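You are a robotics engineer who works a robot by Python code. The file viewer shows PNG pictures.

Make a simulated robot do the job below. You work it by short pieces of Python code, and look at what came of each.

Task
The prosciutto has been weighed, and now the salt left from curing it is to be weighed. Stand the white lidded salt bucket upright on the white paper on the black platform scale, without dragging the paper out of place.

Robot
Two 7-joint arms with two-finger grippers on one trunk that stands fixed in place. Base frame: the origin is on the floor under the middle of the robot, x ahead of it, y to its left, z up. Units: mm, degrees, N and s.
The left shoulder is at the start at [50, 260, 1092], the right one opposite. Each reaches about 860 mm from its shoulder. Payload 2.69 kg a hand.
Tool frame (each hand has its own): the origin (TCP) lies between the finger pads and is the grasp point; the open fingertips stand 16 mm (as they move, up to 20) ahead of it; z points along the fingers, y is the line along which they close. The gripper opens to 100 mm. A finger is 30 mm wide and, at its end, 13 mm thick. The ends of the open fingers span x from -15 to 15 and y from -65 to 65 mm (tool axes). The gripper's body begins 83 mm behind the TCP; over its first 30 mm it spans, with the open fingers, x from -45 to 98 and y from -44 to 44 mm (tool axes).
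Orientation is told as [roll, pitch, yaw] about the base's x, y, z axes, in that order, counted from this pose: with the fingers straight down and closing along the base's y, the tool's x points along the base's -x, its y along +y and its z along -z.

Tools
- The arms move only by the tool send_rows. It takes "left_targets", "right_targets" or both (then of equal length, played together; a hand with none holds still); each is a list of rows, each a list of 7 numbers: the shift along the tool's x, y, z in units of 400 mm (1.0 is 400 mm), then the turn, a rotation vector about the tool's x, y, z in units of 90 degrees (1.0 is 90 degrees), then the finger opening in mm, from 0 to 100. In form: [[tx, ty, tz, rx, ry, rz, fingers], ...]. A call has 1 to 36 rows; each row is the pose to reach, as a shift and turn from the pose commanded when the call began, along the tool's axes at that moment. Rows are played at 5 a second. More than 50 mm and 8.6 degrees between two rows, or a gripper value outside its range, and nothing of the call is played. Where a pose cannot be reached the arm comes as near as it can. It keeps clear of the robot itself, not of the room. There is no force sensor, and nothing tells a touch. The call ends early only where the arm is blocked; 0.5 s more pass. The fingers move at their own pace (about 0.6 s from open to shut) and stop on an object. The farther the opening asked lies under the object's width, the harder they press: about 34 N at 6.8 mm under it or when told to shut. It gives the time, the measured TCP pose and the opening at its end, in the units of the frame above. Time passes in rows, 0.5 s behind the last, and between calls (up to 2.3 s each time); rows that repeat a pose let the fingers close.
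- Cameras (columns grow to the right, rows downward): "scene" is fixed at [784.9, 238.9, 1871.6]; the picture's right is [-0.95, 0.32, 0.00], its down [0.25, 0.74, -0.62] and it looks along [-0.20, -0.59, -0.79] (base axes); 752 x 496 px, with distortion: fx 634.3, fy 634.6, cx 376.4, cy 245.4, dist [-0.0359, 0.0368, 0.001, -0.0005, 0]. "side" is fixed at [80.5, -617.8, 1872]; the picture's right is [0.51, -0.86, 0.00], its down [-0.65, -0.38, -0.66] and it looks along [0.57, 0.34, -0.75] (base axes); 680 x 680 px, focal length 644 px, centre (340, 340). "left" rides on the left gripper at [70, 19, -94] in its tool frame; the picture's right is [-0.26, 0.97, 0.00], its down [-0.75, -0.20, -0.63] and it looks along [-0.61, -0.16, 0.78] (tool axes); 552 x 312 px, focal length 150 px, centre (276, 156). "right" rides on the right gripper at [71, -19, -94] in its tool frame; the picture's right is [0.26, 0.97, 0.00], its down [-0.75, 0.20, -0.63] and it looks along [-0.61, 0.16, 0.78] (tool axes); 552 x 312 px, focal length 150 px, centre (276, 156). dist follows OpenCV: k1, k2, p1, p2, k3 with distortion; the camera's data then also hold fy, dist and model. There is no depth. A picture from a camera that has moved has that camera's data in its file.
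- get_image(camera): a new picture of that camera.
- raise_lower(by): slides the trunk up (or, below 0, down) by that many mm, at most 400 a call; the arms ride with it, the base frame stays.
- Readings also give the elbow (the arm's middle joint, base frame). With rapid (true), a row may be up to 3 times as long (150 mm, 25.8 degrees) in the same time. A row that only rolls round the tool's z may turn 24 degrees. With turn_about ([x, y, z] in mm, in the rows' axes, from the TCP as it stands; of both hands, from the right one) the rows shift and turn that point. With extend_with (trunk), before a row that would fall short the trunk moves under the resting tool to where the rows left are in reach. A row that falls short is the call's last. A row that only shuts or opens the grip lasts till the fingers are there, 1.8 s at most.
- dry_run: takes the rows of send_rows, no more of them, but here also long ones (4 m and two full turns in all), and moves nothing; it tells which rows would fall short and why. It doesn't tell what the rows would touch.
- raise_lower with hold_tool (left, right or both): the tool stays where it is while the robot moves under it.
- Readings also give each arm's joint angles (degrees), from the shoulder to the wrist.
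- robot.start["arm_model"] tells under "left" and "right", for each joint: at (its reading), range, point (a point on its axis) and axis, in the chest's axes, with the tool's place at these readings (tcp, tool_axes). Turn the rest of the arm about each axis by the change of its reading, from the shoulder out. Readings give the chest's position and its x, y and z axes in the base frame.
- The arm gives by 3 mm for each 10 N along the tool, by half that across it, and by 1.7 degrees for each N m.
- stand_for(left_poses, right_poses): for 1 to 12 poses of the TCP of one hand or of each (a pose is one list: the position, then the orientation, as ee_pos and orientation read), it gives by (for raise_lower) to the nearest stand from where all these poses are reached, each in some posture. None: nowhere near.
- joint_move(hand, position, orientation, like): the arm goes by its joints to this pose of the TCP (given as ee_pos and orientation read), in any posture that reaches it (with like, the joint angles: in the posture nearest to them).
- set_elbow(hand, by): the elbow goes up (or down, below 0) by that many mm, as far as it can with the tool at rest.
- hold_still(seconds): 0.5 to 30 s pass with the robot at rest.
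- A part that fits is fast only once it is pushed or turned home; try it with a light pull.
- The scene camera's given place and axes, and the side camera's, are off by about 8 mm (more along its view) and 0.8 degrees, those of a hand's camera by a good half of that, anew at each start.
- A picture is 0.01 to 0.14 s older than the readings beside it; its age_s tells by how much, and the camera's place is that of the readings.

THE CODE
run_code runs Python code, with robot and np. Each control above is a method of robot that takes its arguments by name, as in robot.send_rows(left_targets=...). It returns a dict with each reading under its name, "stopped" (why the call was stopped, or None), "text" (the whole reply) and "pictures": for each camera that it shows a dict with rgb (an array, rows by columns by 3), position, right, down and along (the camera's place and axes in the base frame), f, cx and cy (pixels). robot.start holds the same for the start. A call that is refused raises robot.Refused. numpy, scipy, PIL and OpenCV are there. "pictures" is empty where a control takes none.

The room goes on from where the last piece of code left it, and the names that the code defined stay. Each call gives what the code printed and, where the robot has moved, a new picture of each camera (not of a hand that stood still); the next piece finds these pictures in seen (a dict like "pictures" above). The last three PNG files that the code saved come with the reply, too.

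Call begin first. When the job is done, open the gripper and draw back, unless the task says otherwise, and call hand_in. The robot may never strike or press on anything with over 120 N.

Request:
begin()

```text
The code runs in /workdir/runs/start0.
clock: 0.0
left_ee_pos: [445.1, 14.2, 1307.8]
left_orientation: [-0.2, -0.1, 0.0]
left_opening: 99.9
left_joint angles: [146.9, -6.4, -119.4, 39.0, 151.6, -115.2, 44.3]
left_elbow: [235.9, 205.9, 1360.5]
right_ee_pos: [272.7, -261.1, 1304.8]
right_orientation: [0.0, -0.1, 0.1]
right_opening: 100.0
right_joint angles: [-1.4, 140.8, 51.6, 93.9, -27.2, 115.2, -134.2]
right_elbow: [71.9, -457.3, 1357.2]
trunk travel left (down, up): [-150.0, 173.0]
chest position: [-0.8, 0.6, 1092.3]
chest axes: [[1.0, 0.0, 0.0], [0.0, 1.0, 0.0], [0.0, 0.0, 1.0]]
at 0 s; pictures: scene, right, left, side
```

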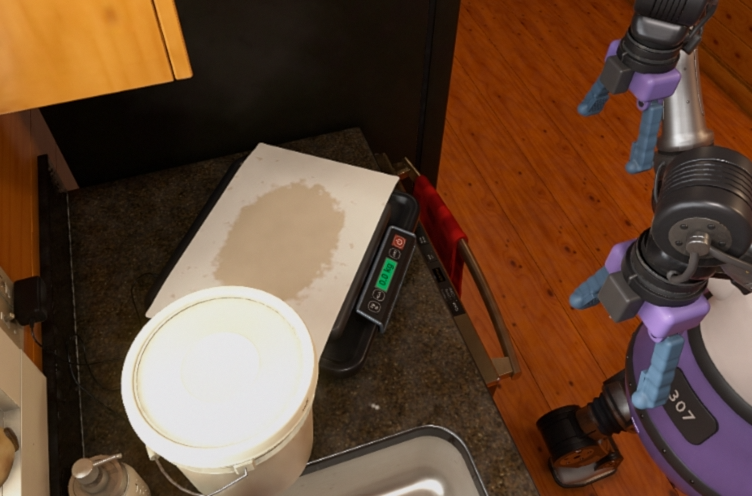

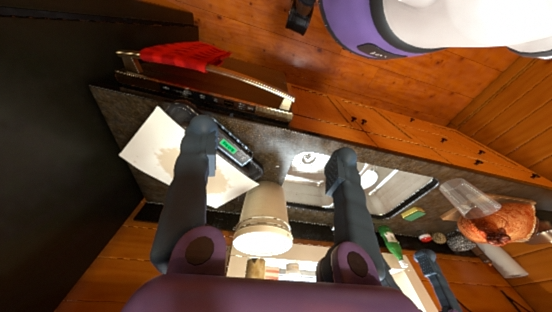

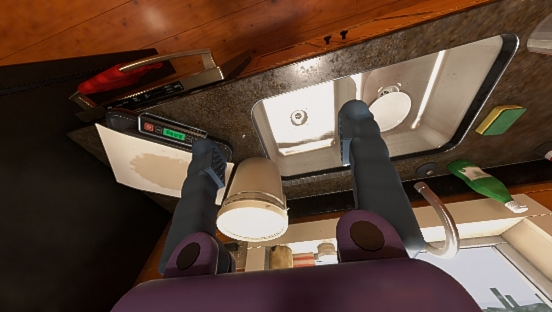

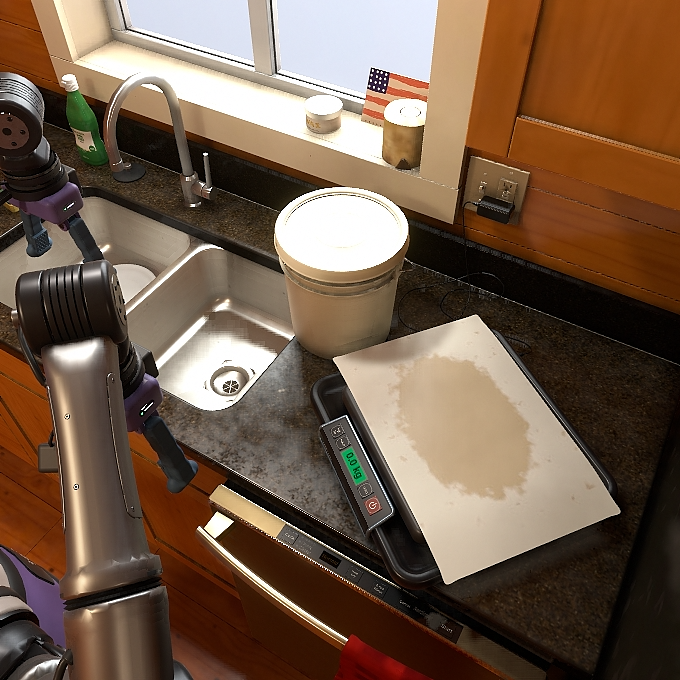

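```python
from PIL import Image
import cv2
s=robot.start
print(s.keys())
print(s['text'])
for k,p in s['pictures'].items():
    print(k,{a:(b if a!='rgb' else b.shape) for a,b in p.items()})
print(s['arm_model'])
def crop(p,box,sc,name):
    im=Image.fromarray(p['rgb'] if isinstance(p,dict) else p).crop(box)
    im=im.resize((int(im.width*sc),int(im.height*sc)),Image.BICUBIC); im.save(name)
P0=s['pictures']
crop(P0['scene'],(60,250,380,496),3.5,'a.png')
crop(P0['side'],(240,160,460,400),4.5,'b.png')
crop(P0['left'],(190,130,330,270),7,'c.png')
```

```text
dict_keys(['stopped', 'text', 'clock', 'left_ee_pos', 'left_orientation', 'left_opening', 'left_joint angles', 'left_elbow', 'right_ee_pos', 'right_orientation', 'right_opening', 'right_joint angles', 'right_elbow', 'trunk travel left (down, up)', 'chest position', 'chest axes', 'pictures', 'arm_model'])
clock: 0.0
left_ee_pos: [445.1, 14.2, 1307.8]
left_orientation: [-0.2, -0.1, 0.0]
left_opening: 99.9
left_joint angles: [146.9, -6.4, -119.4, 39.0, 151.6, -115.2, 44.3]
left_elbow: [235.9, 205.9, 1360.5]
right_ee_pos: [272.7, -261.1, 1304.8]
right_orientation: [0.0, -0.1, 0.1]
right_opening: 100.0
right_joint angles: [-1.4, 140.8, 51.6, 93.9, -27.2, 115.2, -134.2]
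right_elbow: [71.9, -457.3, 1357.2]
trunk travel left (down, up): [-150.0, 173.0]
chest position: [-0.8, 0.6, 1092.3]
chest axes: [[1.0, 0.0, 0.0], [0.0, 1.0, 0.0], [0.0, 0.0, 1.0]]
scene {'position': array([ 784.9,  238.9, 1871.6]), 'right': array([-0.9466,  0.3225,  0.    ]), 'down': array([ 0.2535,  0.7441, -0.6182]), 'along': array([-0.1993, -0.5851, -0.786 ]), 'f': 634.3, 'cx': 376.4, 'cy': 245.4, 'fy': 634.6, 'dist': array([-0.0359,  0.0368,  0.001 , -0.0005,  0.    ]), 'model': 'radial', 'age_s': 0.04, 'rgb': (496, 752, 3)}
right {'position': array([ 202.4, -278.5, 1398.5]), 'right': array([-2.577e-01,  9.662e-01,  3.000e-04]), 'down': array([0.7487, 0.1995, 0.6322]), 'along': array([ 0.6108,  0.1631, -0.7748]), 'f': 150.3, 'cx': 276.0, 'cy': 156.0, 'age_s': 0.035, 'rgb': (312, 552, 3)}
left {'position': array([ 373.5,   33.9, 1402.8]), 'right': array([ 2.572e-01,  9.664e-01, -4.000e-04]), 'down': array([ 0.7493, -0.1992,  0.6315]), 'along': array([ 0.6102, -0.1627, -0.7754]), 'f': 150.3, 'cx': 276.0, 'cy': 156.0, 'age_s': 0.055, 'rgb': (312, 552, 3)}
side {'position': array([  80.5, -617.8, 1872. ]), 'right': array([ 0.5087, -0.8609,  0.    ]), 'down': array([-0.6479, -0.3828, -0.6585]), 'along': array([ 0.5669,  0.335 , -0.7526]), 'f': 644.3, 'cx': 340.0, 'cy': 340.0, 'age_s': 0.052, 'rgb': (680, 680, 3)}
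{'left': {'at': [146.91, -6.41, -119.43, 38.95, 151.62, -115.17, 44.35], 'range': [[-66.0, 170.0], [-23.0, 147.0], [-147.0, 147.0], [2.0, 144.0], [-164.0, 164.0], [-115.0, 115.0], [-172.0, 172.0]], 'point': [[50.0, 191.4, 0.0], [50.0, 260.0, 0.0], [103.7, 248.9, 82.4], [236.2, 205.8, 267.8], [303.8, 153.3, 327.4], [444.6, 16.0, 420.5], [444.7, 15.9, 365.5]], 'axis': [[0.0, -1.0, 0.0], [-0.8378, 0.0, 0.546], [-0.5426, 0.1117, -0.8326], [0.7596, 0.4883, -0.4295], [-0.6474, 0.6309, -0.4276], [-0.6979, -0.7162, -0.0002], [-0.002, 0.0017, 1.0]], 'slides': [False, False, False, False, False, False, False], 'tcp': [445.0, 15.7, 215.5], 'tool_axes': [[-1.0, -0.0016, -0.002], [-0.0016, 1.0, -0.0017], [0.002, -0.0017, -1.0]]}, 'right': {'at': [-1.4, 140.76, 51.62, 93.9, -27.18, 115.16, -134.18], 'range': [[-66.0, 170.0], [-23.0, 147.0], [-147.0, 147.0], [2.0, 144.0], [-164.0, 164.0], [-115.0, 115.0], [-172.0, 172.0]], 'point': [[50.0, -191.4, 0.0], [50.0, -260.0, 0.0], [51.9, -322.6, 76.7], [68.9, -456.6, 265.1], [134.6, -402.0, 324.9], [271.7, -260.8, 417.8], [271.8, -260.8, 362.8]], 'axis': [[0.0, -1.0, 0.0], [-0.9997, 0.0, 0.0244], [0.0189, -0.6325, 0.7743], [-0.7741, 0.4808, 0.4117], [0.63, 0.6488, 0.4269], [-0.7169, 0.6972, -0.0016], [0.0025, 0.0002, -1.0]], 'slides': [False, False, False, False, False, False, False], 'tcp': [272.2, -260.7, 212.8], 'tool_axes': [[-1.0, 0.0004, -0.0025], [0.0004, 1.0, 0.0002], [0.0025, 0.0002, -1.0]]}}
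at 0 s; pictures: a.png, b.png, c.png
```

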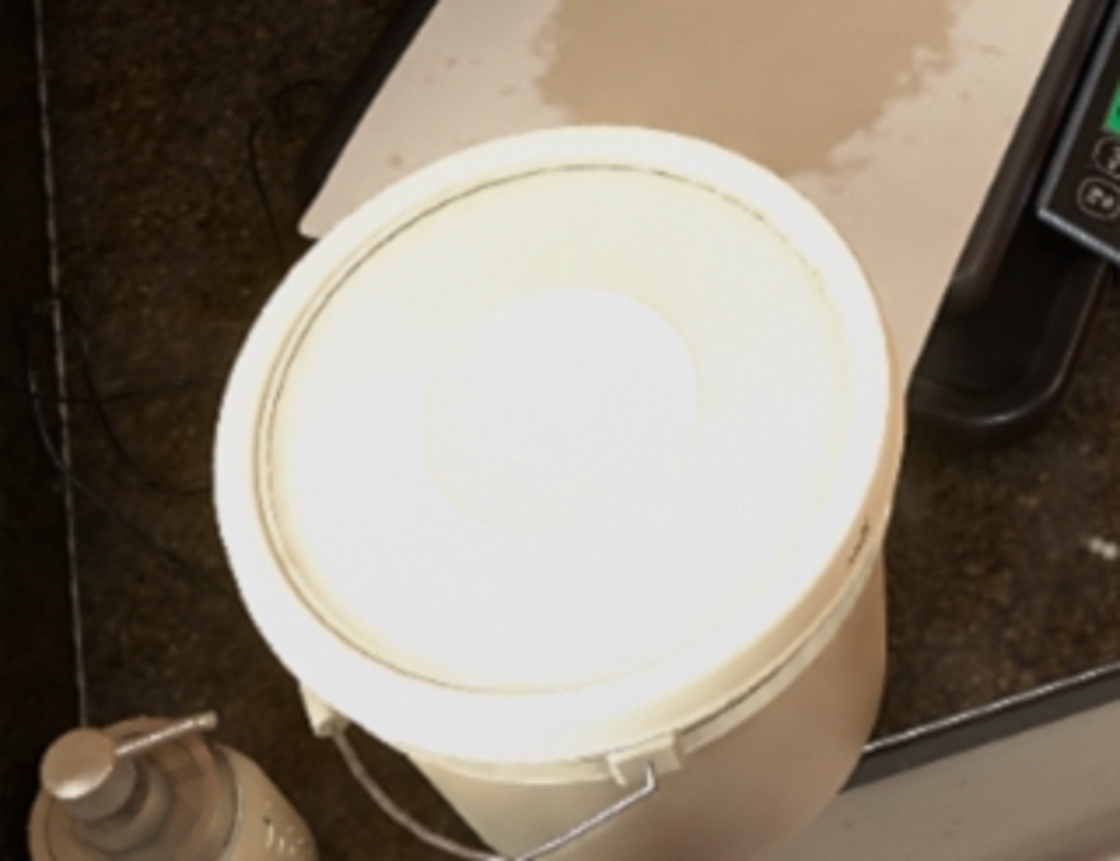

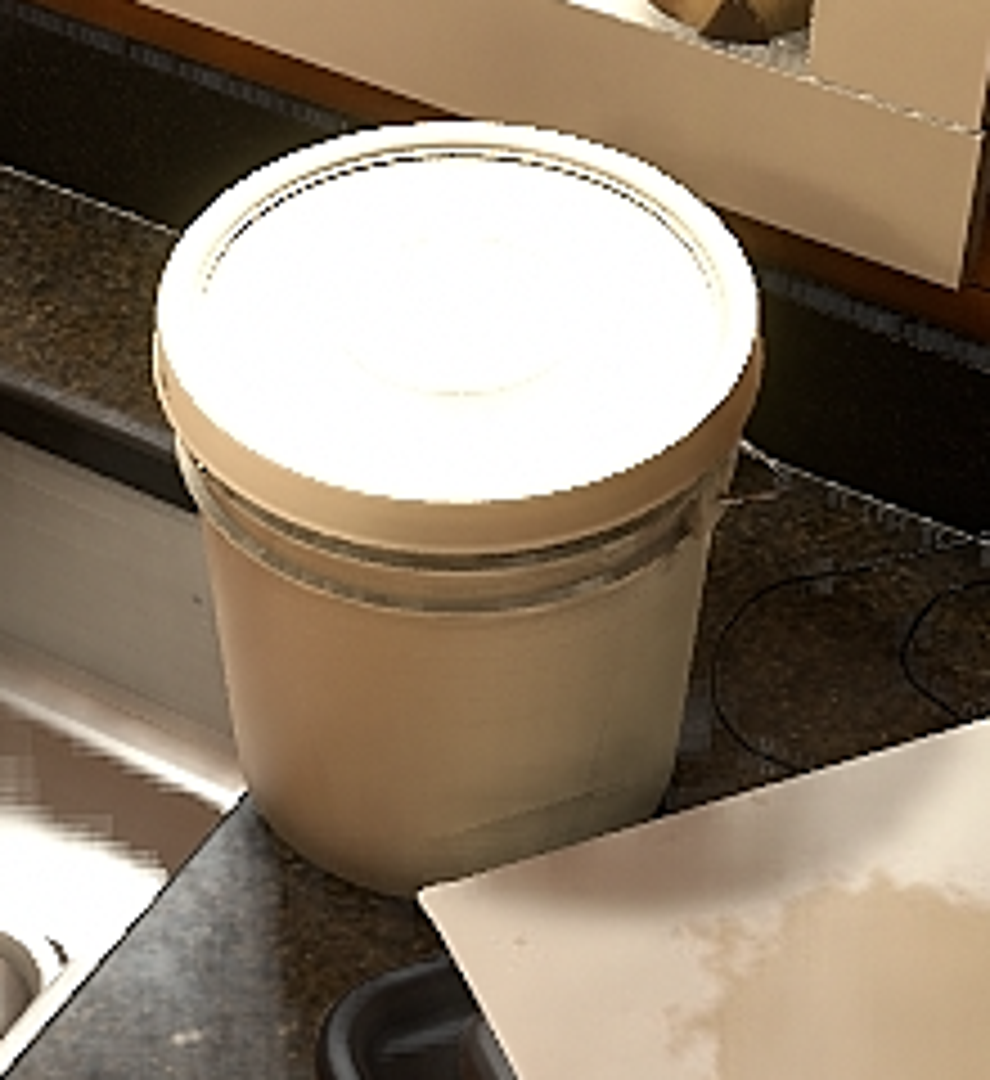

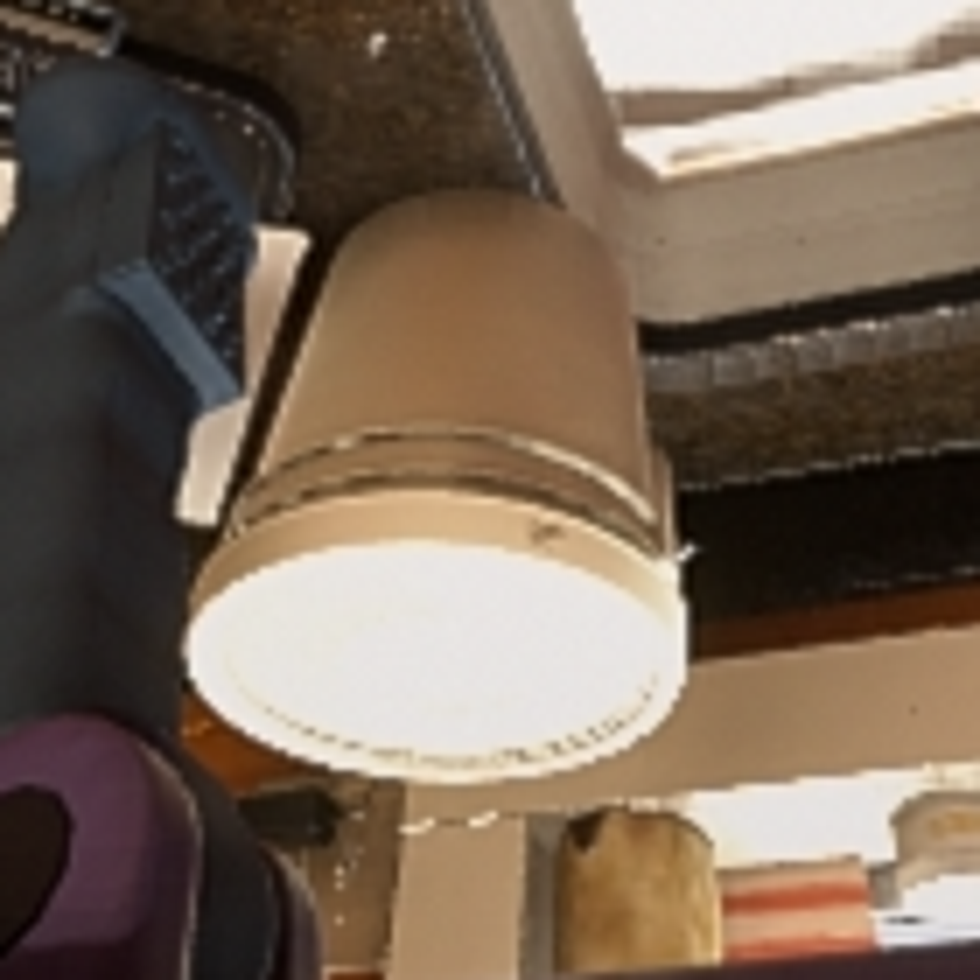

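```python
from scipy.optimize import least_squares
from scipy.spatial.transform import Rotation as Rot
def Kof(p): return np.array([[p['f'],0,p['cx']],[0,p.get('fy',p['f']),p['cy']],[0,0,1.]])
def Rof(p): return np.array([p['right'],p['down'],p['along']],float)
def proj(p,X):
    X=np.atleast_2d(np.array(X,float)); c=(X-p['position'])@Rof(p).T
    d=p.get('dist',None)
    d=np.zeros(5) if d is None else np.array(d,float)
    return cv2.projectPoints(c.reshape(-1,1,3),np.zeros(3),np.zeros(3),Kof(p),d)[0].reshape(-1,2)
def ray(p,uv):
    d=p.get('dist',None)
    d=np.zeros(5) if d is None else np.array(d,float)
    n=cv2.undistortPoints(np.array(uv,float).reshape(1,1,2),Kof(p),d).ravel()
    v=Rof(p).T@np.array([n[0],n[1],1]); return v/np.linalg.norm(v)
def atz(p,uv,z):
    v=ray(p,uv); o=np.array(p['position']); return o+v*(z-o[2])/v[2]
def tri(*obs):
    A=np.zeros((3,3));b=np.zeros(3)
    for p,uv in obs:
        v=ray(p,uv);M=np.eye(3)-np.outer(v,v);A+=M;b+=M@p['position']
    X=np.linalg.solve(A,b)
    return X.round(1),[round(float(np.linalg.norm(np.cross(X-p['position'],ray(p,uv)))),1) for p,uv in obs]
sc,sd=P0['scene'],P0['side']
print('paper far-right', tri((sc,(259,143)),(sd,(621,512))))
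print('paper near-right', tri((sc,(398,177)),(sd,(446,584))))
print('paper far-left', tri((sc,(146,316)),(sd,(476,315))))
print('paper near-left', tri((P0['left'],(233.5,163.5)),(sd,(333,358)),(P0['right'],(259,184))))
print('display', tri((sc,(386,275)),(sd,(353,466)),(P0['left'],(174,134)),(P0['right'],(228,147))))
print('lidc', tri((sc,(60+563/3.5,250+408/3.5)),(sd,(240+459/4.5,160+308/4.5))))
# lid outer rim points
ptsS=np.array([(600,126),(750,165),(865,290),(888,400),(850,530),(740,670),(600,750),(500,762),(400,740),(300,675),(240,580),(215,470),(240,350),(320,240),(450,155)])/3.5+[60,250]-0.5
ptsD=np.array([(460,122),(600,140),(710,205),(758,300),(720,400),(610,475),(460,500),(310,475),(200,410),(160,320),(210,215),(320,145)])/4.5+[240,160]-0.5
def res(q):
    r=[]
    for p,pts in ((sc,ptsS),(sd,ptsD)):
        for uv in pts:
            X=atz(p,uv,q[2]); r.append(np.hypot(X[0]-q[0],X[1]-q[1])-q[3])
    return r
o=least_squares(res,[800,-150,1130,100]);print(o.x,np.round(o.fun,1))
for uv in [(152,457),(245,470),(205,496)]:
    for z in (o.x[2]-20,o.x[2]-40,o.x[2]-60): print(uv,atz(sc,uv,z).round())
crop(P0['right'],(200,150,330,290),7,'a.png')
crop(P0['scene'],(50,400,330,496),4.5,'b.png')
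```

```text
paper far-right (array([ 693.1, -763.4,  963.4]), [9.8, 9.8])
paper near-right (array([ 453.8, -578.6,  965.7]), [7.8, 7.8])
paper far-left (array([ 963.3, -411.3,  964.3]), [8.2, 8.2])
paper near-left (array([ 712. , -224.4,  969.5]), [3.7, 5.0, 5.4])
display (array([ 549.9, -368.1,  958.7]), [9.8, 3.2, 9.7, 5.4])
lidc (array([ 847.4, -171.8, 1155.8]), [3.1, 3.1])
[ 851.03466049 -171.07167414 1158.11384443  118.30760046] [ 6.5  2.4 -1.7 -2.3 -4.  -0.3  4.8  5.   3.1  0.9 -0.6  2.2  5.7  7.2
  8.1 -5.3 -4.5 -6.7 -7.4 -7.2 -4.  -2.   0.3  3.2  2.3 -2.6 -3.3]
(152, 457) [ 949.  -94. 1138.]
(152, 457) [ 954. -103. 1118.]
(152, 457) [ 958. -112. 1098.]
(245, 470) [ 849.  -44. 1138.]
(245, 470) [ 851.  -52. 1118.]
(245, 470) [ 852.  -59. 1098.]
(205, 496) [ 897.  -30. 1138.]
(205, 496) [ 901.  -37. 1118.]
(205, 496) [ 904.  -44. 1098.]
at 0 s; pictures: a.png, b.png
```

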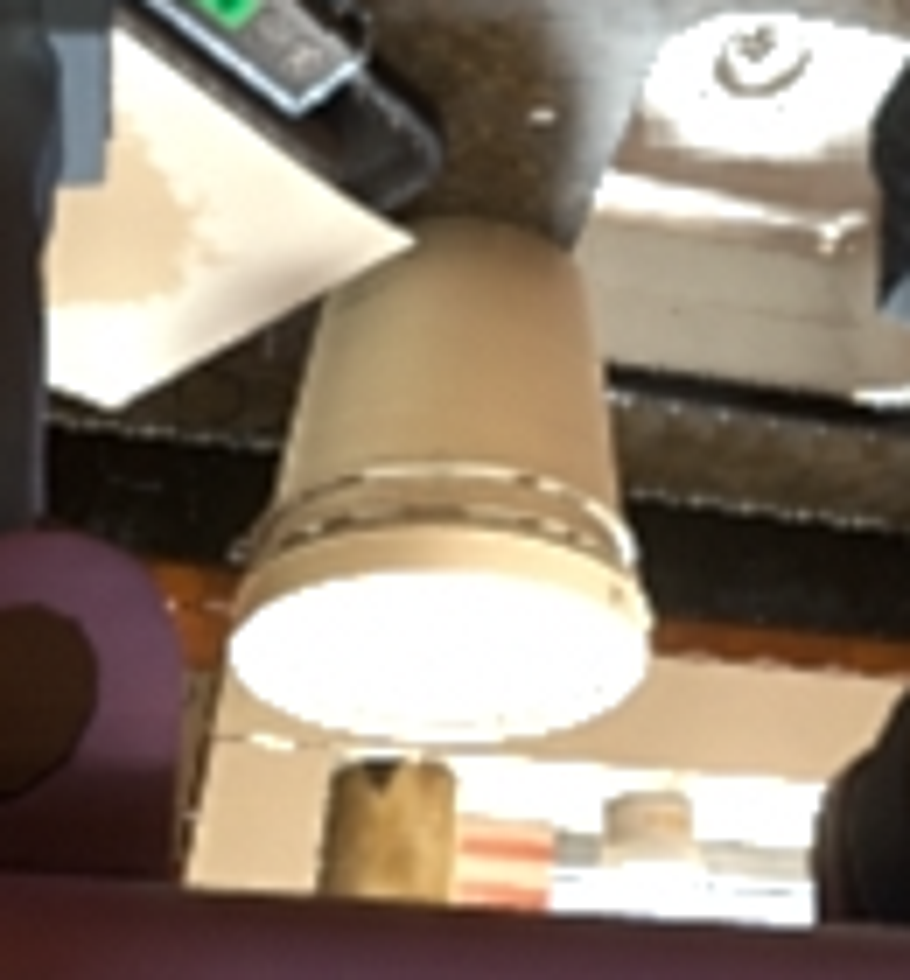

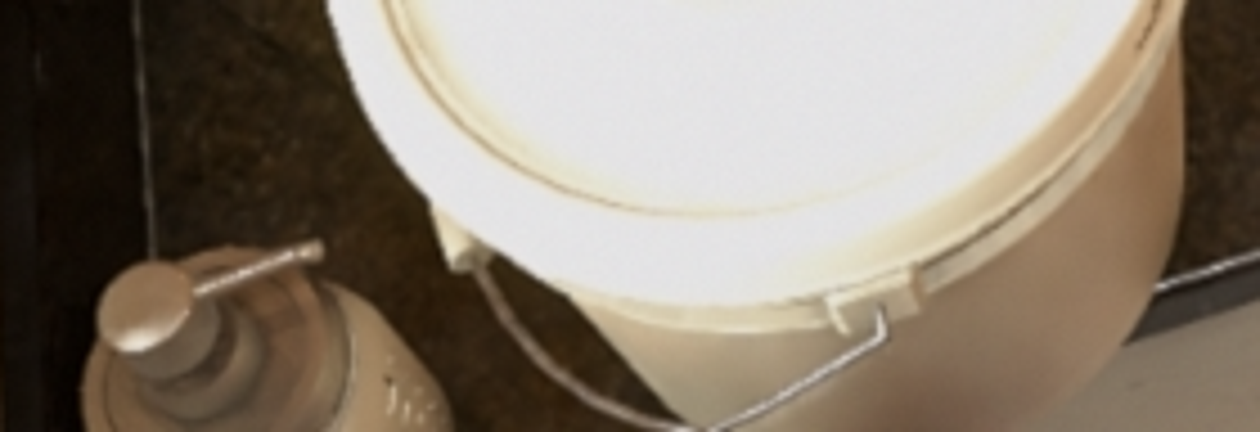

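```python
def ortho(p,z,xr=(200,1300),yr=(-1000,400),s=1.4,name=None):
    xs=np.arange(xr[1],xr[0],-s); ys=np.arange(yr[1],yr[0],-s)
    Xg,Yg=np.meshgrid(xs,ys,indexing='ij')
    pts=np.stack([Xg.ravel(),Yg.ravel(),np.full(Xg.size,z)],1)
    c=(pts-p['position'])@Rof(p).T
    x=c[:,0]/c[:,2];y=c[:,1]/c[:,2]
    d=p.get('dist',None)
    if d is not None:
        r2=x*x+y*y;k=1+d[0]*r2+d[1]*r2*r2
        x,y=x*k+2*d[2]*x*y+d[3]*(r2+2*x*x),y*k+d[2]*(r2+2*y*y)+2*d[3]*x*y
    u=(p['f']*x+p['cx']);v=(p.get('fy',p['f'])*y+p['cy'])
    u[c[:,2]<0]=-10
    im=cv2.remap(p['rgb'],u.reshape(Xg.shape).astype(np.float32),v.reshape(Xg.shape).astype(np.float32),cv2.INTER_CUBIC)
    im=(255*(im/255.)**0.7).astype(np.uint8).copy()
    for gx in range(int(np.ceil(xr[0]/100))*100,xr[1],100):
        r=int((xr[1]-gx)/s); cv2.line(im,(0,r),(im.shape[1],r),(0,255,255),1); cv2.putText(im,str(gx),(2,r-2),0,0.4,(255,255,0),1)
    for gy in range(int(np.ceil(yr[0]/100))*100,yr[1],100):
        r=int((yr[1]-gy)/s); cv2.line(im,(r,0),(r,im.shape[0]),(0,255,255),1); cv2.putText(im,str(gy),(r+2,12),0,0.4,(255,255,0),1)
    if name: Image.fromarray(im).save(name)
    return im
print('counter spot',tri((sc,(375,406)),(sd,(280.5,391.5)),(P0['left'],(243.8,136)),(P0['right'],(277.5,166.5))))
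print('plug',tri((sc,(30,300)),(sd,(495,210))))
print('cabinet door corner',tri((sc,(192,77)),(sd,(680,176))))
print('right ear?',tri((P0['right'],(233.5,229.5)),(sd,(401,271))))
ortho(sd,915,name='a.png');ortho(sc,915,name='b.png')
Image.fromarray((255*(sd['rgb']/255.)**0.6).astype(np.uint8)).resize((1360,1360),Image.BICUBIC).save('c.png')
```

```text
counter spot (array([ 641.5, -160.7,  910.9]), [9.4, 2.4, 7.1, 6.5])
plug (array([1082.1, -372.9, 1125. ]), [9.1, 9.1])
cabinet door corner (array([ 824.9, -596.1, 1363.2]), [74.2, 74.2])
right ear? (array([ 844.8, -287.7, 1112.1]), [2.0, 2.0])
at 0 s; pictures: a.png, b.png, c.png
```

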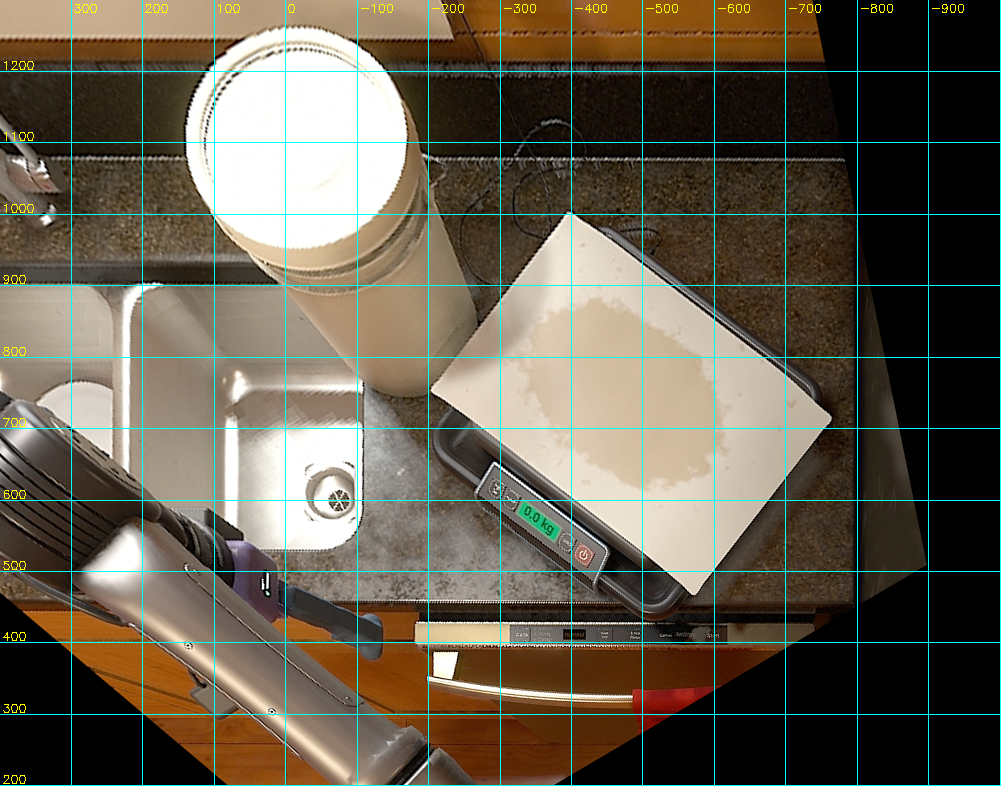

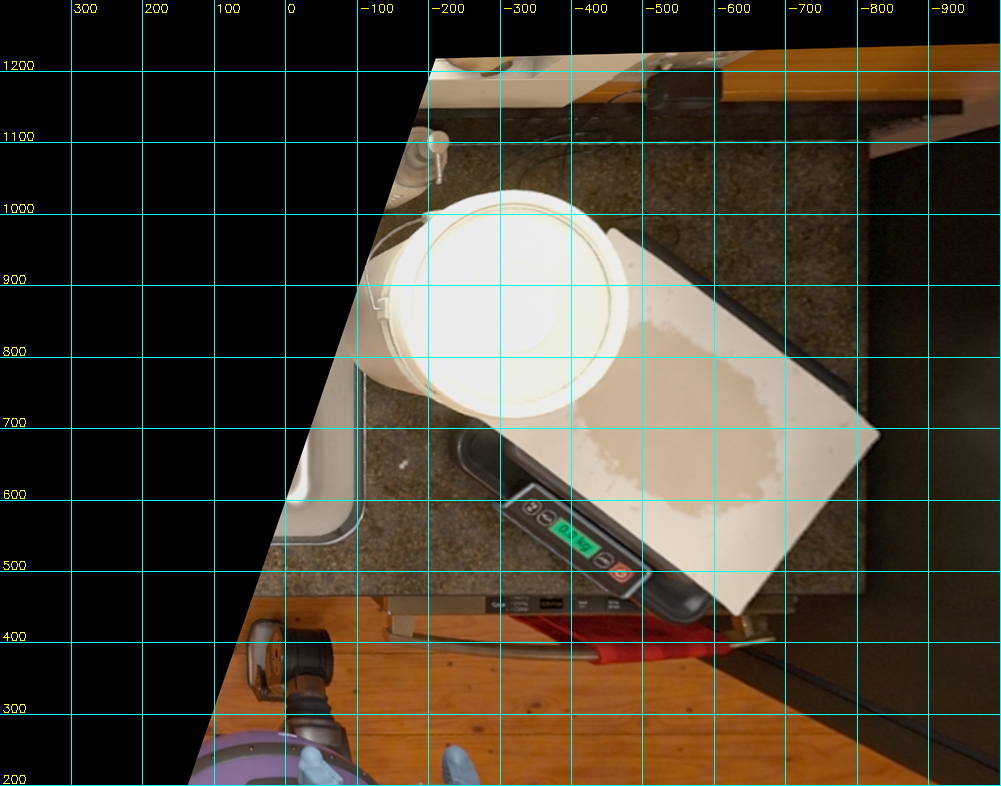

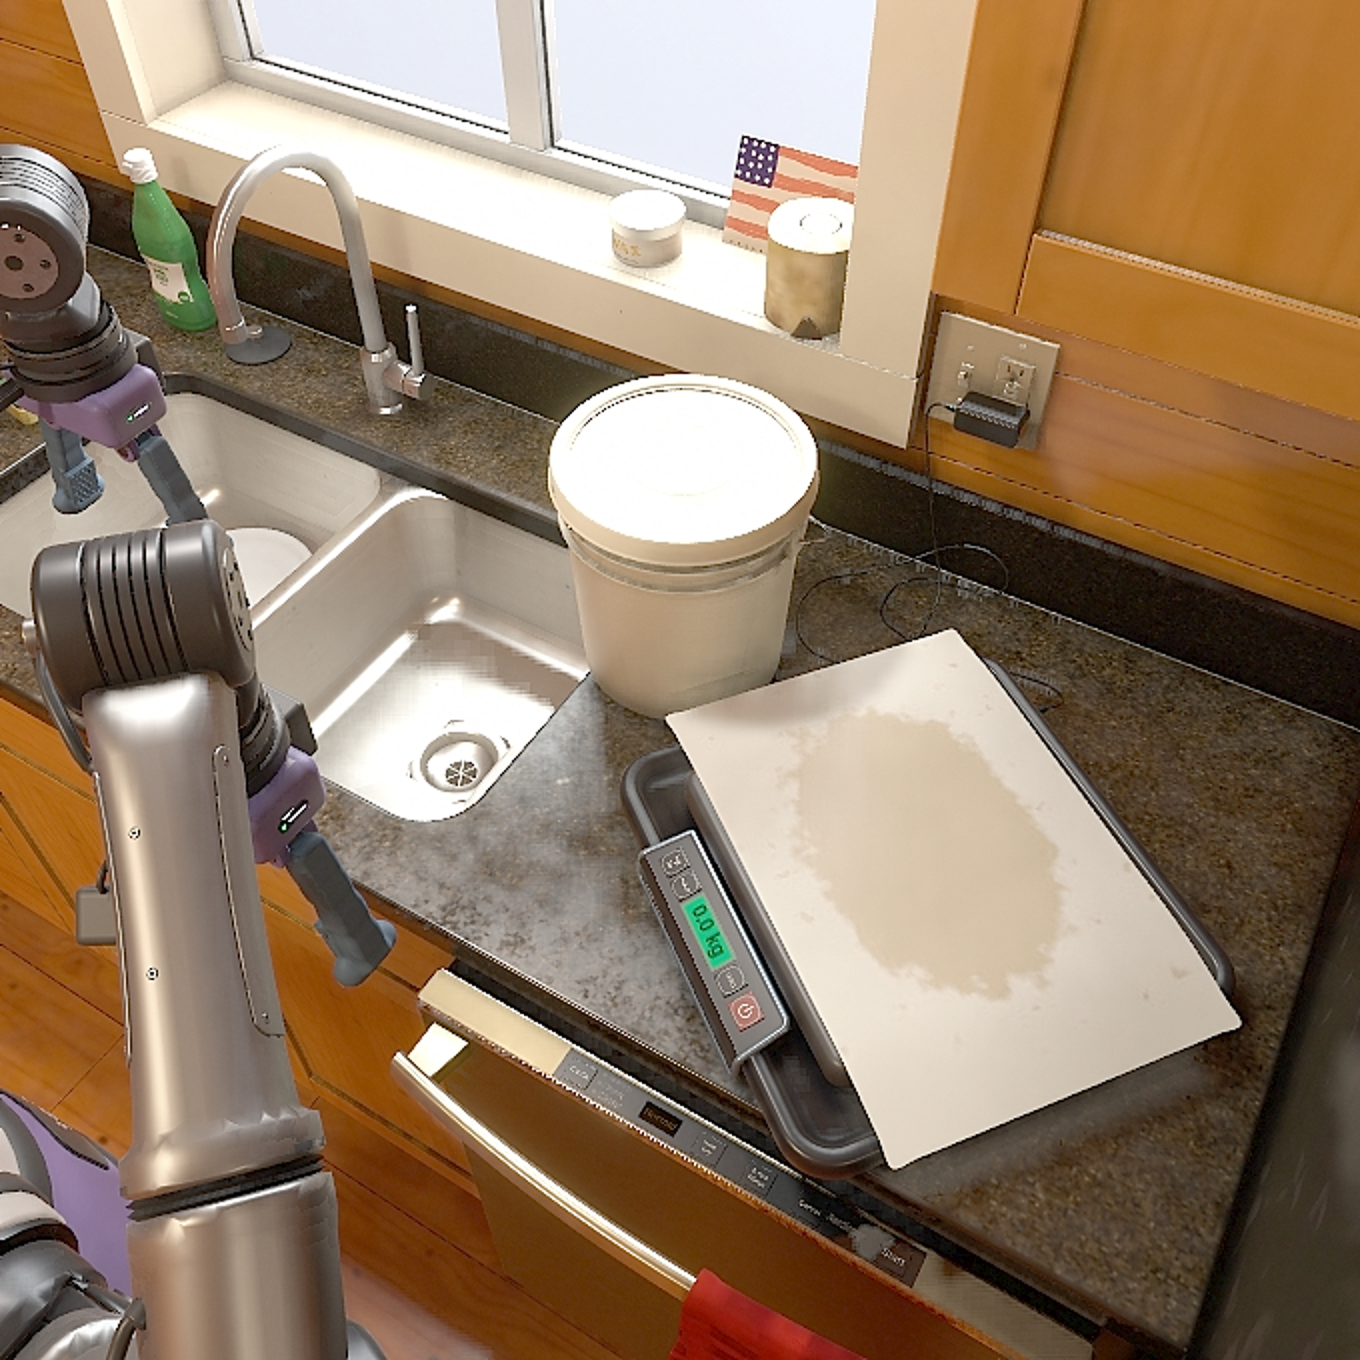

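```python
print('cab corner',tri((sc,(192,77)),(sd,(467,146))))
R0=np.diag([-1.,1,-1])
def o2R(o): return Rot.from_euler('xyz',o,degrees=True).as_matrix()@R0
def R2o(R): return Rot.from_matrix(R@R0.T).as_euler('xyz',degrees=True)
def Rzx(z,x):
    z=np.array(z,float);z/=np.linalg.norm(z);x=np.array(x,float);x=x-z*(x@z);x/=np.linalg.norm(x)
    return np.stack([x,np.cross(z,x),z],1)
def dirv(az,el): 
    a,e=np.radians([az,el]);return np.array([np.cos(a)*np.cos(e),np.sin(a)*np.cos(e),np.sin(e)])
AM=s['arm_model']
def fk(h,q,chz=1092.3):
    m=AM[h];R=np.eye(3);t=np.zeros(3);pts=[]
    for i in range(7):
        a=np.array(m['axis'][i]);a=a/np.linalg.norm(a);p=np.array(m['point'][i])
        pts.append(R@p+t)
        Ri=Rot.from_rotvec(a*np.radians(q[i]-m['at'][i])).as_matrix()
        t=R@(p-Ri@p)+t;R=R@Ri
    ch=np.array([-0.8,0.6,chz])
    return R@np.array(m['tcp'])+t+ch,R@np.array(m['tool_axes']).T,np.array(pts)+ch
def ik(h,p,R,q0,chz=1092.3,w=0.02):
    lo,hi=np.array(AM[h]['range']).T
    q0=np.clip(q0,lo+.01,hi-.01)
    def f(q):
        a,b,_=fk(h,q,chz);return np.r_[a-p,Rot.from_matrix(b@R.T).as_rotvec()*200,w*(q-q0)]
    o=least_squares(f,q0,bounds=(lo,hi),max_nfev=60);return o.x,np.linalg.norm(o.fun[:6])
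for h in ('left','right'):
    a,b,c=fk(h,s[h+'_joint angles']);print(a,R2o(b),c.round())
    best=0
    for j4 in (2,5,10,15,20,30,40,60):
        q=np.array(s[h+'_joint angles']);q[3]=j4;_,_,c=fk(h,q);print(j4,np.linalg.norm(c[5]-c[1]).round(),end='; ')
    print()
import inspect
print([a for a in dir(robot) if not a.startswith('_')])
for R,p in [(Rzx(dirv(10,-20),[0,0,1]),[700,-250,1250]),(Rzx(dirv(0,0),[0,0,1]),[850,-171,1260]),(Rzx(dirv(0,0),[0,0,1]),[880,-295,1100]),(Rzx(dirv(0,0),[0,0,1]),[900,-290,1090])]:
    print(p,robot.stand_for(right_poses=[list(p)+list(R2o(R))])['text'])
```

```text
cab corner (array([ 789. , -390.4, 1421.6]), [4.8, 4.8])
[ 444.04177696   16.33593485 1307.59798581] [-0.05015754 -0.06800958  0.00924723] [[  49.  192. 1092.]
 [  49.  261. 1092.]
 [ 103.  250. 1175.]
 [ 235.  206. 1360.]
 [ 303.  154. 1420.]
 [ 444.   16. 1513.]
 [ 444.   16. 1458.]]
2 651.0; 5 651.0; 10 651.0; 15 650.0; 20 647.0; 30 638.0; 40 624.0; 60 583.0; 
[ 271.3933604  -260.15410353 1305.05139497] [-0.07020746 -0.11570011 -0.0258715 ] [[  49. -191. 1092.]
 [  49. -259. 1092.]
 [  51. -322. 1169.]
 [  68. -456. 1358.]
 [ 134. -401. 1417.]
 [ 271. -260. 1510.]
 [ 271. -260. 1455.]]
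2 651.0; 5 651.0; 10 651.0; 15 650.0; 20 647.0; 30 638.0; 40 624.0; 60 583.0; 
['Refused', 'start']
[700, -250, 1250] by: 0.0
solution.py:74: UserWarning: Gimbal lock detected. Setting third angle to zero since it is not possible to uniquely determine all angles.
[850, -171, 1260] by: 100.0
[880, -295, 1100] by: None
[900, -290, 1090] by: None
at 0 s; pictures: scene, side
```

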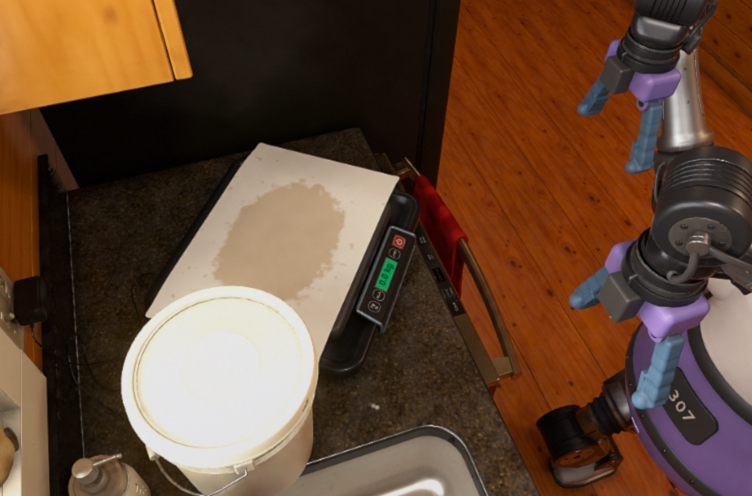

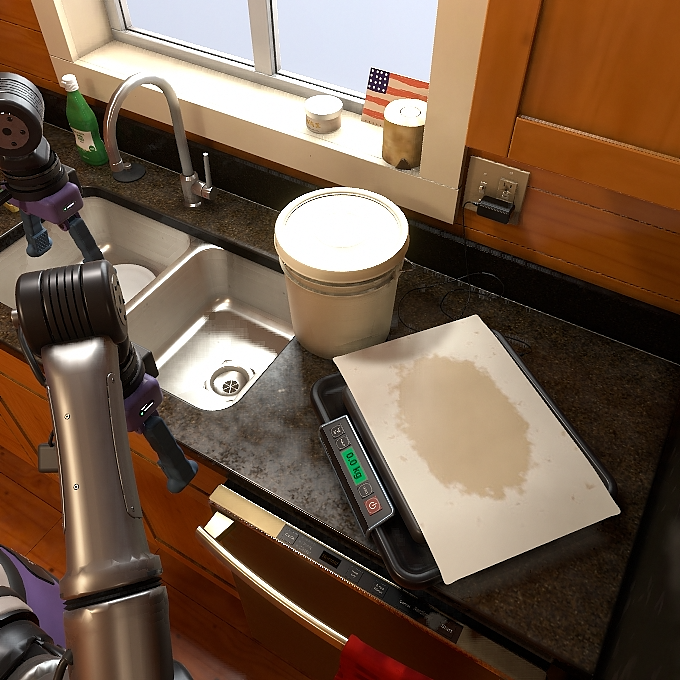

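```python
import warnings; warnings.filterwarnings('ignore')
from scipy.spatial.transform import Slerp
CMD={h:[np.array(s[h+'_ee_pos'],float),o2R(s[h+'_orientation']),100.] for h in ('left','right')}
LAST=dict(s)
def row(h,p,R,g):
    p0,Rc,_=CMD[h]
    return [float(v) for v in np.r_[Rc.T@(np.array(p)-p0)/400,Rot.from_matrix(Rc.T@R).as_rotvec()/(np.pi/2),g]]
def interp(a,b,n,ease=True):
    sl=Slerp([0,1],Rot.from_matrix([a[1],b[1]]));out=[]
    for i in range(1,n+1):
        t=i/n
        if ease and n>3: t=0.5*t+0.5*(1-np.cos(np.pi*t))/2
        out.append([a[0]+(np.array(b[0],float)-a[0])*t,sl(t).as_matrix(),b[2]])
    return out
def nsteps(a,b,v,w):
    return int(max(1,np.ceil(np.linalg.norm(np.array(b[0])-a[0])/v),np.ceil(np.degrees(Rot.from_matrix(a[1].T@b[1]).magnitude())/w)))
def show(r):
    global LAST
    LAST={**LAST,**r}
    print('t',r.get('clock'),'stopped',r['stopped'],'chest',r.get('chest position'))
    for h in ('left','right'):
        if h+'_ee_pos' in r:
            e=np.array(r[h+'_ee_pos'])-CMD[h][0]; er=Rot.from_matrix(o2R(r[h+'_orientation'])@CMD[h][1].T).as_rotvec(degrees=True)
            print(' ',h,r[h+'_ee_pos'],'err',e.round(1),er.round(1),'open',r[h+'_opening'],'q',r[h+'_joint angles'],'elb',r[h+'_elbow'])
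def play(paths,dry=False,quiet=False,**kw):
    n=len(next(iter(paths.values())));r=None
    for i in range(0,n,36):
        a={h+'_targets':[row(h,*x) for x in pa[i:i+36]] for h,pa in paths.items()}
        if dry:
            idx=np.unique(np.linspace(0,n-1,min(n,36)).round().astype(int))
            a={h+'_targets':[row(h,*pa[j]) for j in idx] for h,pa in paths.items()}
            r=robot.dry_run(**a);print(r['text']);return r
        r=robot.send_rows(**a,**kw)
        for h,pa in paths.items():
            x=pa[i:i+36][-1];CMD[h]=[np.array(x[0],float),x[1].copy(),x[2]]
        if r['stopped']:
            print(r['text']);break
    if not quiet or r['stopped']: show(r)
    else: LAST.update(r)
    return r
def tgt(h,p=None,R=None,g=None,d=None):
    c=CMD[h];p=c[0] if p is None else np.array(p,float)
    if d is not None: p=p+np.array(d,float)
    return [p,c[1] if R is None else R,c[2] if g is None else g]
def go(left=None,right=None,v=30,w=6,dry=False,hold=0,**kw):
    T={h:t for h,t in (('left',left),('right',right)) if t is not None}
    n=max(nsteps(CMD[h],t,v,w) for h,t in T.items())
    return play({h:interp(CMD[h],t,n)+[t]*hold for h,t in T.items()},dry=dry,**kw)
def resync(h,r=None):
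    r=r or LAST; CMD[h][0]=np.array(r[h+'_ee_pos'],float);CMD[h][1]=o2R(r[h+'_orientation'])
RR=Rzx(dirv(0,-15),[0,-1,0]); RL=Rzx(dirv(-15,-15),[0,1,0])
go(right=tgt('right',[660,-380,1200],RR),dry=True)
go(left=tgt('left',[660,70,1200],RL),dry=True)
```

```text
right hand would fall short: row 10, 11, 12, 13, 14, 15, 16, 17, 18, 19 (row 10: joint 7 at its end (1 is at the shoulder); short by 23.0 mm and 6.0 degrees; another posture of the arm reaches the last pose; with extend_with the robot looks for a place from which the rows are in reach)
every row is in reach
at 0 s; pictures: scene, side
```

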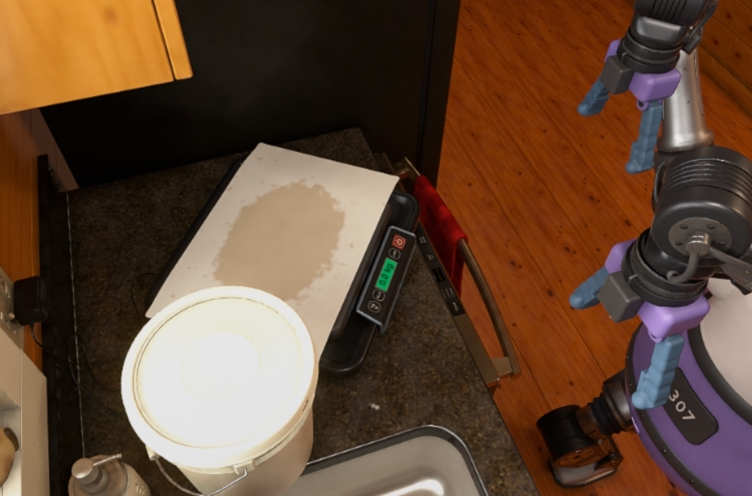

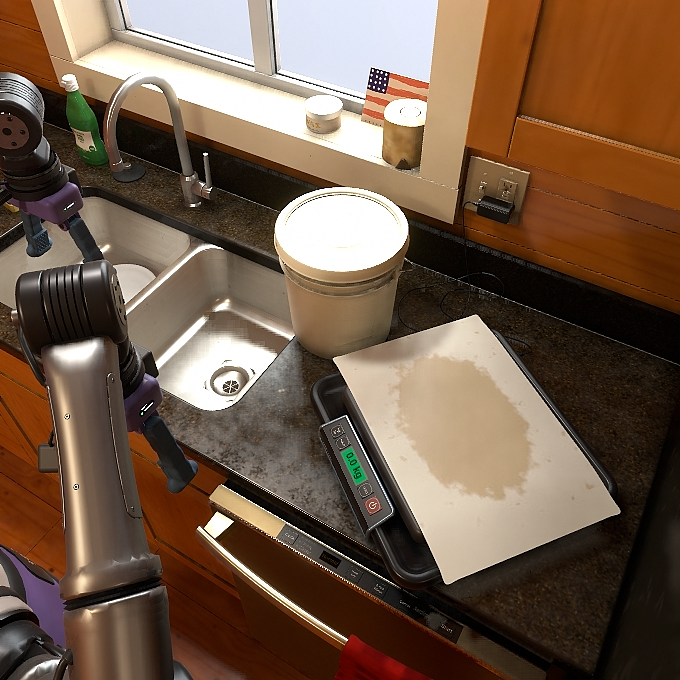

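```python
rng=np.random.default_rng(0)
def postures(h,p,R,n=30,chz=1092.3):
    lo,hi=np.array(AM[h]['range']).T;out=[]
    for i in range(n):
        q,e=ik(h,np.array(p,float),R,rng.uniform(lo,hi),chz,w=0.002)
        if e<2 and all(np.abs(q-o).max()>20 for o in out): out.append(q)
    for q in sorted(out,key=lambda q:q[0]): print(q.round(),'elbow',fk(h,q,chz)[2][3].round(),'margin',np.minimum(q-lo,hi-q).min().round())
    return out
print('R look');postures('right',[620,-380,1250],RR);
print('R far');postures('right',[860,-320,1120],Rzx(dirv(5,0),[0,-1,0]));
print('R up');postures('right',[620,-380,1250],Rzx(dirv(0,-15),[0,0,1]));
print('L look');postures('left',[660,70,1200],RL);
```

```text
R look
[-66. 115.  97. 101.  58. -57. -46.] elbow [ 192. -550. 1158.] margin 0.0
[-33. 119.  55. 101.  64. -43. -36.] elbow [ 154. -541. 1230.] margin 28.0
[ -28.  121.   47.  101. -115.   40.  146.] elbow [ 147. -535. 1246.] margin 26.0
[-13. 134.  21. 101.  68. -25. -22.] elbow [ 121. -490. 1318.] margin 13.0
[  67.   26.   -1.  101. -154.   92.   96.] elbow [ 331. -404.  997.] margin 10.0
[  72.   46.  -22.  101. -139.   80.  113.] elbow [ 278. -492. 1039.] margin 25.0
[ 73.  47. -23. 101.  42. -79. -66.] elbow [ 276. -495. 1042.] margin 36.0
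[ 88. -23.  49. 101. 155.  92.  41.] elbow [ 359. -144. 1095.] margin 0.0
[  93.   61.  -56.  101. -127.   65.  128.] elbow [ 221. -541. 1113.] margin 37.0
[ 114.   65.  -83.  101. -122.   57.  134.] elbow [ 192. -550. 1159.] margin 38.0
[152. -22. 133. 101. 117.  47.  -5.] elbow [ 206. -151. 1362.] margin 1.0
[ 154.   58. -135.  101. -114.   39.  147.] elbow [ 144. -532. 1253.] margin 12.0
[156. -18. 139. 101. -65. -43. 172.] elbow [ 192. -169. 1377.] margin 0.0
R far
[  69.    6.    5.   47.   25.  -29. -115.] elbow [ 363. -294.  996.] margin 29.0
[ 72.  19. -27.  47.  32. -23. -88.] elbow [ 355. -357. 1012.] margin 42.0
[  73.   -5.   34.   47. -164.   34.   42.] elbow [ 370. -239. 1014.] margin 0.0
[  74.   21.  -34.   47. -147.   21.   98.] elbow [ 353. -368. 1020.] margin 17.0
[  82.   28.  -61.   47. -150.   16.  126.] elbow [ 347. -399. 1058.] margin 14.0
[ 84.  29. -67.  47.  28. -15. -47.] elbow [ 346. -402. 1067.] margin 45.0
[ 90.  30. -83.  47.  18. -12. -23.] elbow [ 344. -409. 1094.] margin 45.0
[ 96.  30. -98.  47.   6. -11.   1.] elbow [ 343. -408. 1119.] margin 45.0
[102. -14. 113.  47. -13. -35. 168.] elbow [ 369. -198. 1150.] margin 4.0
[ 103.   28. -118.   47.  -14.  -12.   38.] elbow [ 343. -399. 1152.] margin 29.0
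[105. -12. 123.  47. 164.  34. -19.] elbow [ 367. -207. 1167.] margin 0.0
[111.  -7. 142.  47. -22. -31. 147.] elbow [ 362. -232. 1195.] margin 5.0
[112.  -5. 147.  47. 156.  30. -36.] elbow [ 361. -240. 1200.] margin 0.0
R up
[ -23.  124.   39.  101. -113.   36.   59.] elbow [ 139. -525. 1267.] margin 23.0
[ -15.  132.   25.  101.   68.  -27. -114.] elbow [ 125. -500. 1306.] margin 15.0
[  -9.  147.    8.  101. -118.   12.   86.] elbow [ 112. -437. 1364.] margin 0.0
[ -9. 147.   7. 101.  62. -12. -94.] elbow [ 112. -437. 1364.] margin 0.0
[  67.   21.    3.  101. -159.   94.    1.] elbow [ 341. -378.  993.] margin 5.0
[ 69.  12.  11. 101.  13. -96. 172.] elbow [ 356. -331.  993.] margin 0.0
[ 83. -18.  41. 101. -19. -95. 138.] elbow [ 366. -169. 1068.] margin 5.0
[  85.   58.  -44.  101.   50.  -70. -146.] elbow [ 237. -532. 1090.] margin 26.0
[  86.   58.  -45.  101. -129.   69.   34.] elbow [ 235. -533. 1093.] margin 35.0
[ 88. -23.  49. 101. 155.  92. -49.] elbow [ 359. -144. 1095.] margin 0.0
[ 115.   65.  -85.  101. -121.   56.   45.] elbow [ 190. -550. 1162.] margin 43.0
[ 117.   65.  -86.  101.   59.  -56. -135.] elbow [ 189. -550. 1164.] margin 37.0
[151. -23. 131. 101. 118.  49. -94.] elbow [ 211. -144. 1356.] margin 0.0
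[ 152.   59. -133.  101. -114.   40.   56.] elbow [ 147. -534. 1248.] margin 14.0
L look
[ 62. -22.  -3.  95.  -8. -83. -91.] elbow [327. 134. 966.] margin 1.0
[ 72.   9. -34.  95.  18. -80. -57.] elbow [ 366.  299. 1006.] margin 32.0
[  75.   12.  -38.   95. -159.   78.  127.] elbow [ 367.  317. 1021.] margin 5.0
[ 88.  24. -59.  95.  33. -70. -36.] elbow [ 359.  377. 1093.] margin 45.0
[  92.   25.  -64.   95. -145.   68.  147.] elbow [ 355.  385. 1110.] margin 19.0
[105.  29. -82.  95.  41. -60. -22.] elbow [ 337.  402. 1173.] margin 49.0
[ 107.   29.  -84.   95. -138.   59.  159.] elbow [ 334.  403. 1180.] margin 13.0
[ 135.   23. -122.   95.   50.  -39.    4.] elbow [ 277.  373. 1304.] margin 25.0
[ 138.   21. -127.   95. -129.   36. -172.] elbow [ 268.  362. 1319.] margin 0.0
at 0 s; pictures: none, as the robot has not moved
```

```python
r=go(left=tgt('left',[660,90,1200],RL))
qa=np.array(LAST['right_joint angles']);qb,e=ik('right',np.array([600,-380,1280.]),RR,np.array([90,58,-52,101,52,-67,-52.]));print(qb.round(),e)
for t in np.linspace(0,1,11):
    a,b,c=fk('right',qa+(qb-qa)*t);print(a.round(),'elb',c[3].round(),'wr',c[5].round())
```

```text
t 4.4 stopped None chest [-0.8, 0.7, 1092.6]
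  left [660.3, 91.9, 1201.2] err [0.3 1.9 1.2] [ 0.1 -0.1  0.3] open 99.9 q [136.4, 25.5, -124.4, 96.2, 50.0, -37.9, 3.6] elb [268.7, 385.8, 1305.4]
  right [272.7, -261.0, 1304.8] err [0.  0.1 0. ] [ 0.  -0.1 -0. ] open 100.0 q [-1.4, 140.7, 51.6, 94.0, -27.2, 115.1, -134.2] elb [71.9, -457.3, 1357.2]
[ 94.  60. -50. 101.  55. -71. -55.] 0.0012687565838903302
[ 271. -260. 1305.] elb [  68. -456. 1357.] wr [ 271. -260. 1510.]
[ 288. -256. 1329.] elb [  31. -493. 1325.] wr [ 248. -345. 1510.]
[ 305. -269. 1381.] elb [   6. -525. 1284.] wr [ 227. -422. 1492.]
[ 319. -310. 1443.] elb [  -5. -551. 1238.] wr [ 217. -487. 1460.]
[ 335. -380. 1491.] elb [   0. -571. 1191.] wr [ 221. -535. 1420.]
[ 363. -460. 1510.] elb [  20. -584. 1148.] wr [ 241. -561. 1379.]
[ 410. -526. 1492.] elb [  52. -589. 1114.] wr [ 273. -565. 1345.]
[ 475. -552. 1448.] elb [  93. -587. 1093.] wr [ 313. -546. 1323.]
[ 541. -528. 1391.] elb [ 139. -578. 1086.] wr [ 352. -507. 1315.]
[ 588. -463. 1333.] elb [ 184. -561. 1094.] wr [ 383. -450. 1320.]
[ 600. -380. 1280.] elb [ 225. -538. 1117.] wr [ 402. -380. 1333.]
at 4 s; pictures: scene, left, side
```

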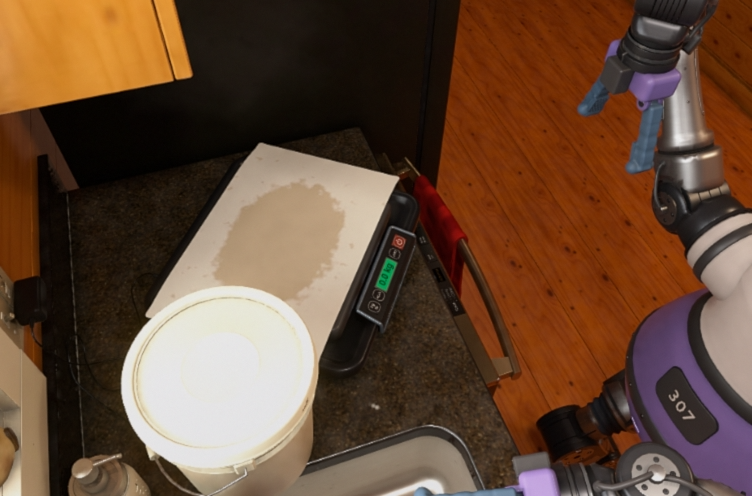

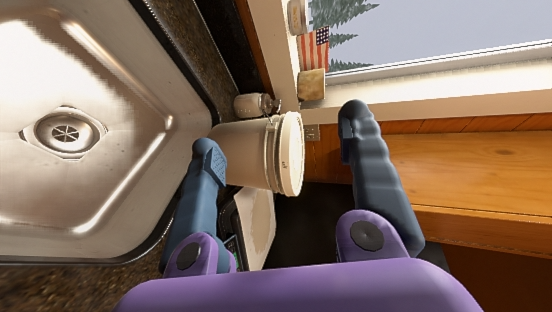

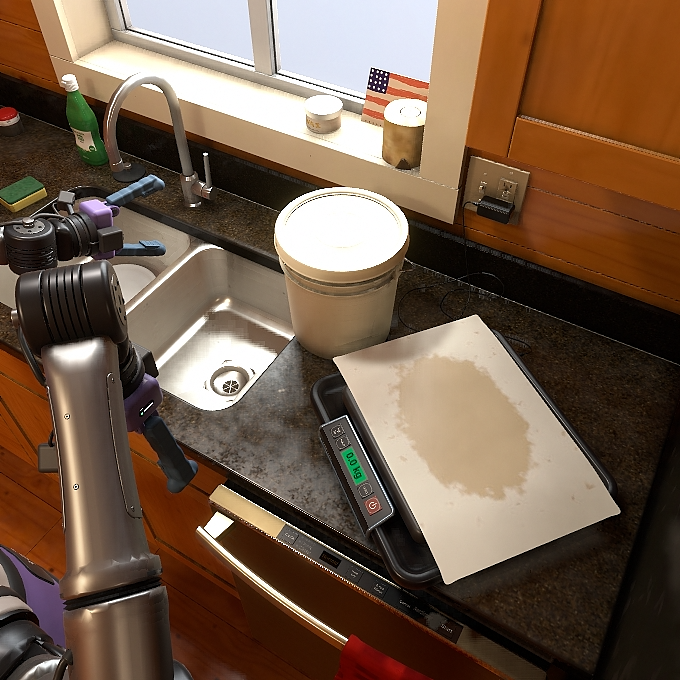

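```python
r=robot.joint_move(hand='right',position=[600,-380,1280],orientation=[float(v) for v in R2o(RR)],like=[float(v) for v in qb])
CMD['right']=[np.array([600,-380,1280.]),RR,100.]
show(r)
RR2=Rzx(dirv(0,-3),[0,-1,0]); RL2=Rzx(dirv(-15,-3),[0,1,0])
if not r['stopped']:
    r=go(right=tgt('right',[740,-380,1130],RR2),left=tgt('left',[780,30,1120],RL2))
```

```text
t 8.2 stopped None chest [-0.8, 0.6, 1092.3]
  left [660.2, 91.9, 1200.9] err [0.2 1.9 0.9] [ 0.  -0.   0.3] open 99.9 q [136.4, 25.5, -124.3, 96.2, 49.9, -37.9, 3.7] elb [269.1, 386.8, 1308.3]
  right [599.3, -381.2, 1279.6] err [-0.7 -1.2 -0.4] [ 0.1 -0.1  0.1] open 100.0 q [-7.6, 134.7, 20.4, 101.4, 78.2, -26.0, -29.9] elb [98.9, -491.3, 1320.6]
t 10.0 stopped None chest [-0.9, 0.6, 1092.1]
  left [779.4, 32.2, 1120.8] err [-0.6  2.2  0.8] [ 0.2  0.3 -0. ] open 99.9 q [109.5, 12.0, -116.7, 68.3, 14.1, -34.7, 18.0] elb [361.4, 313.2, 1190.9]
  right [740.2, -379.6, 1129.7] err [ 0.2  0.4 -0.3] [-0.   0.1  0.2] open 100.0 q [-58.1, 129.5, 50.5, 86.1, 4.8, -27.4, 19.7] elb [245.9, -503.9, 1196.5]
at 10 s; pictures: scene, right, left, side
```

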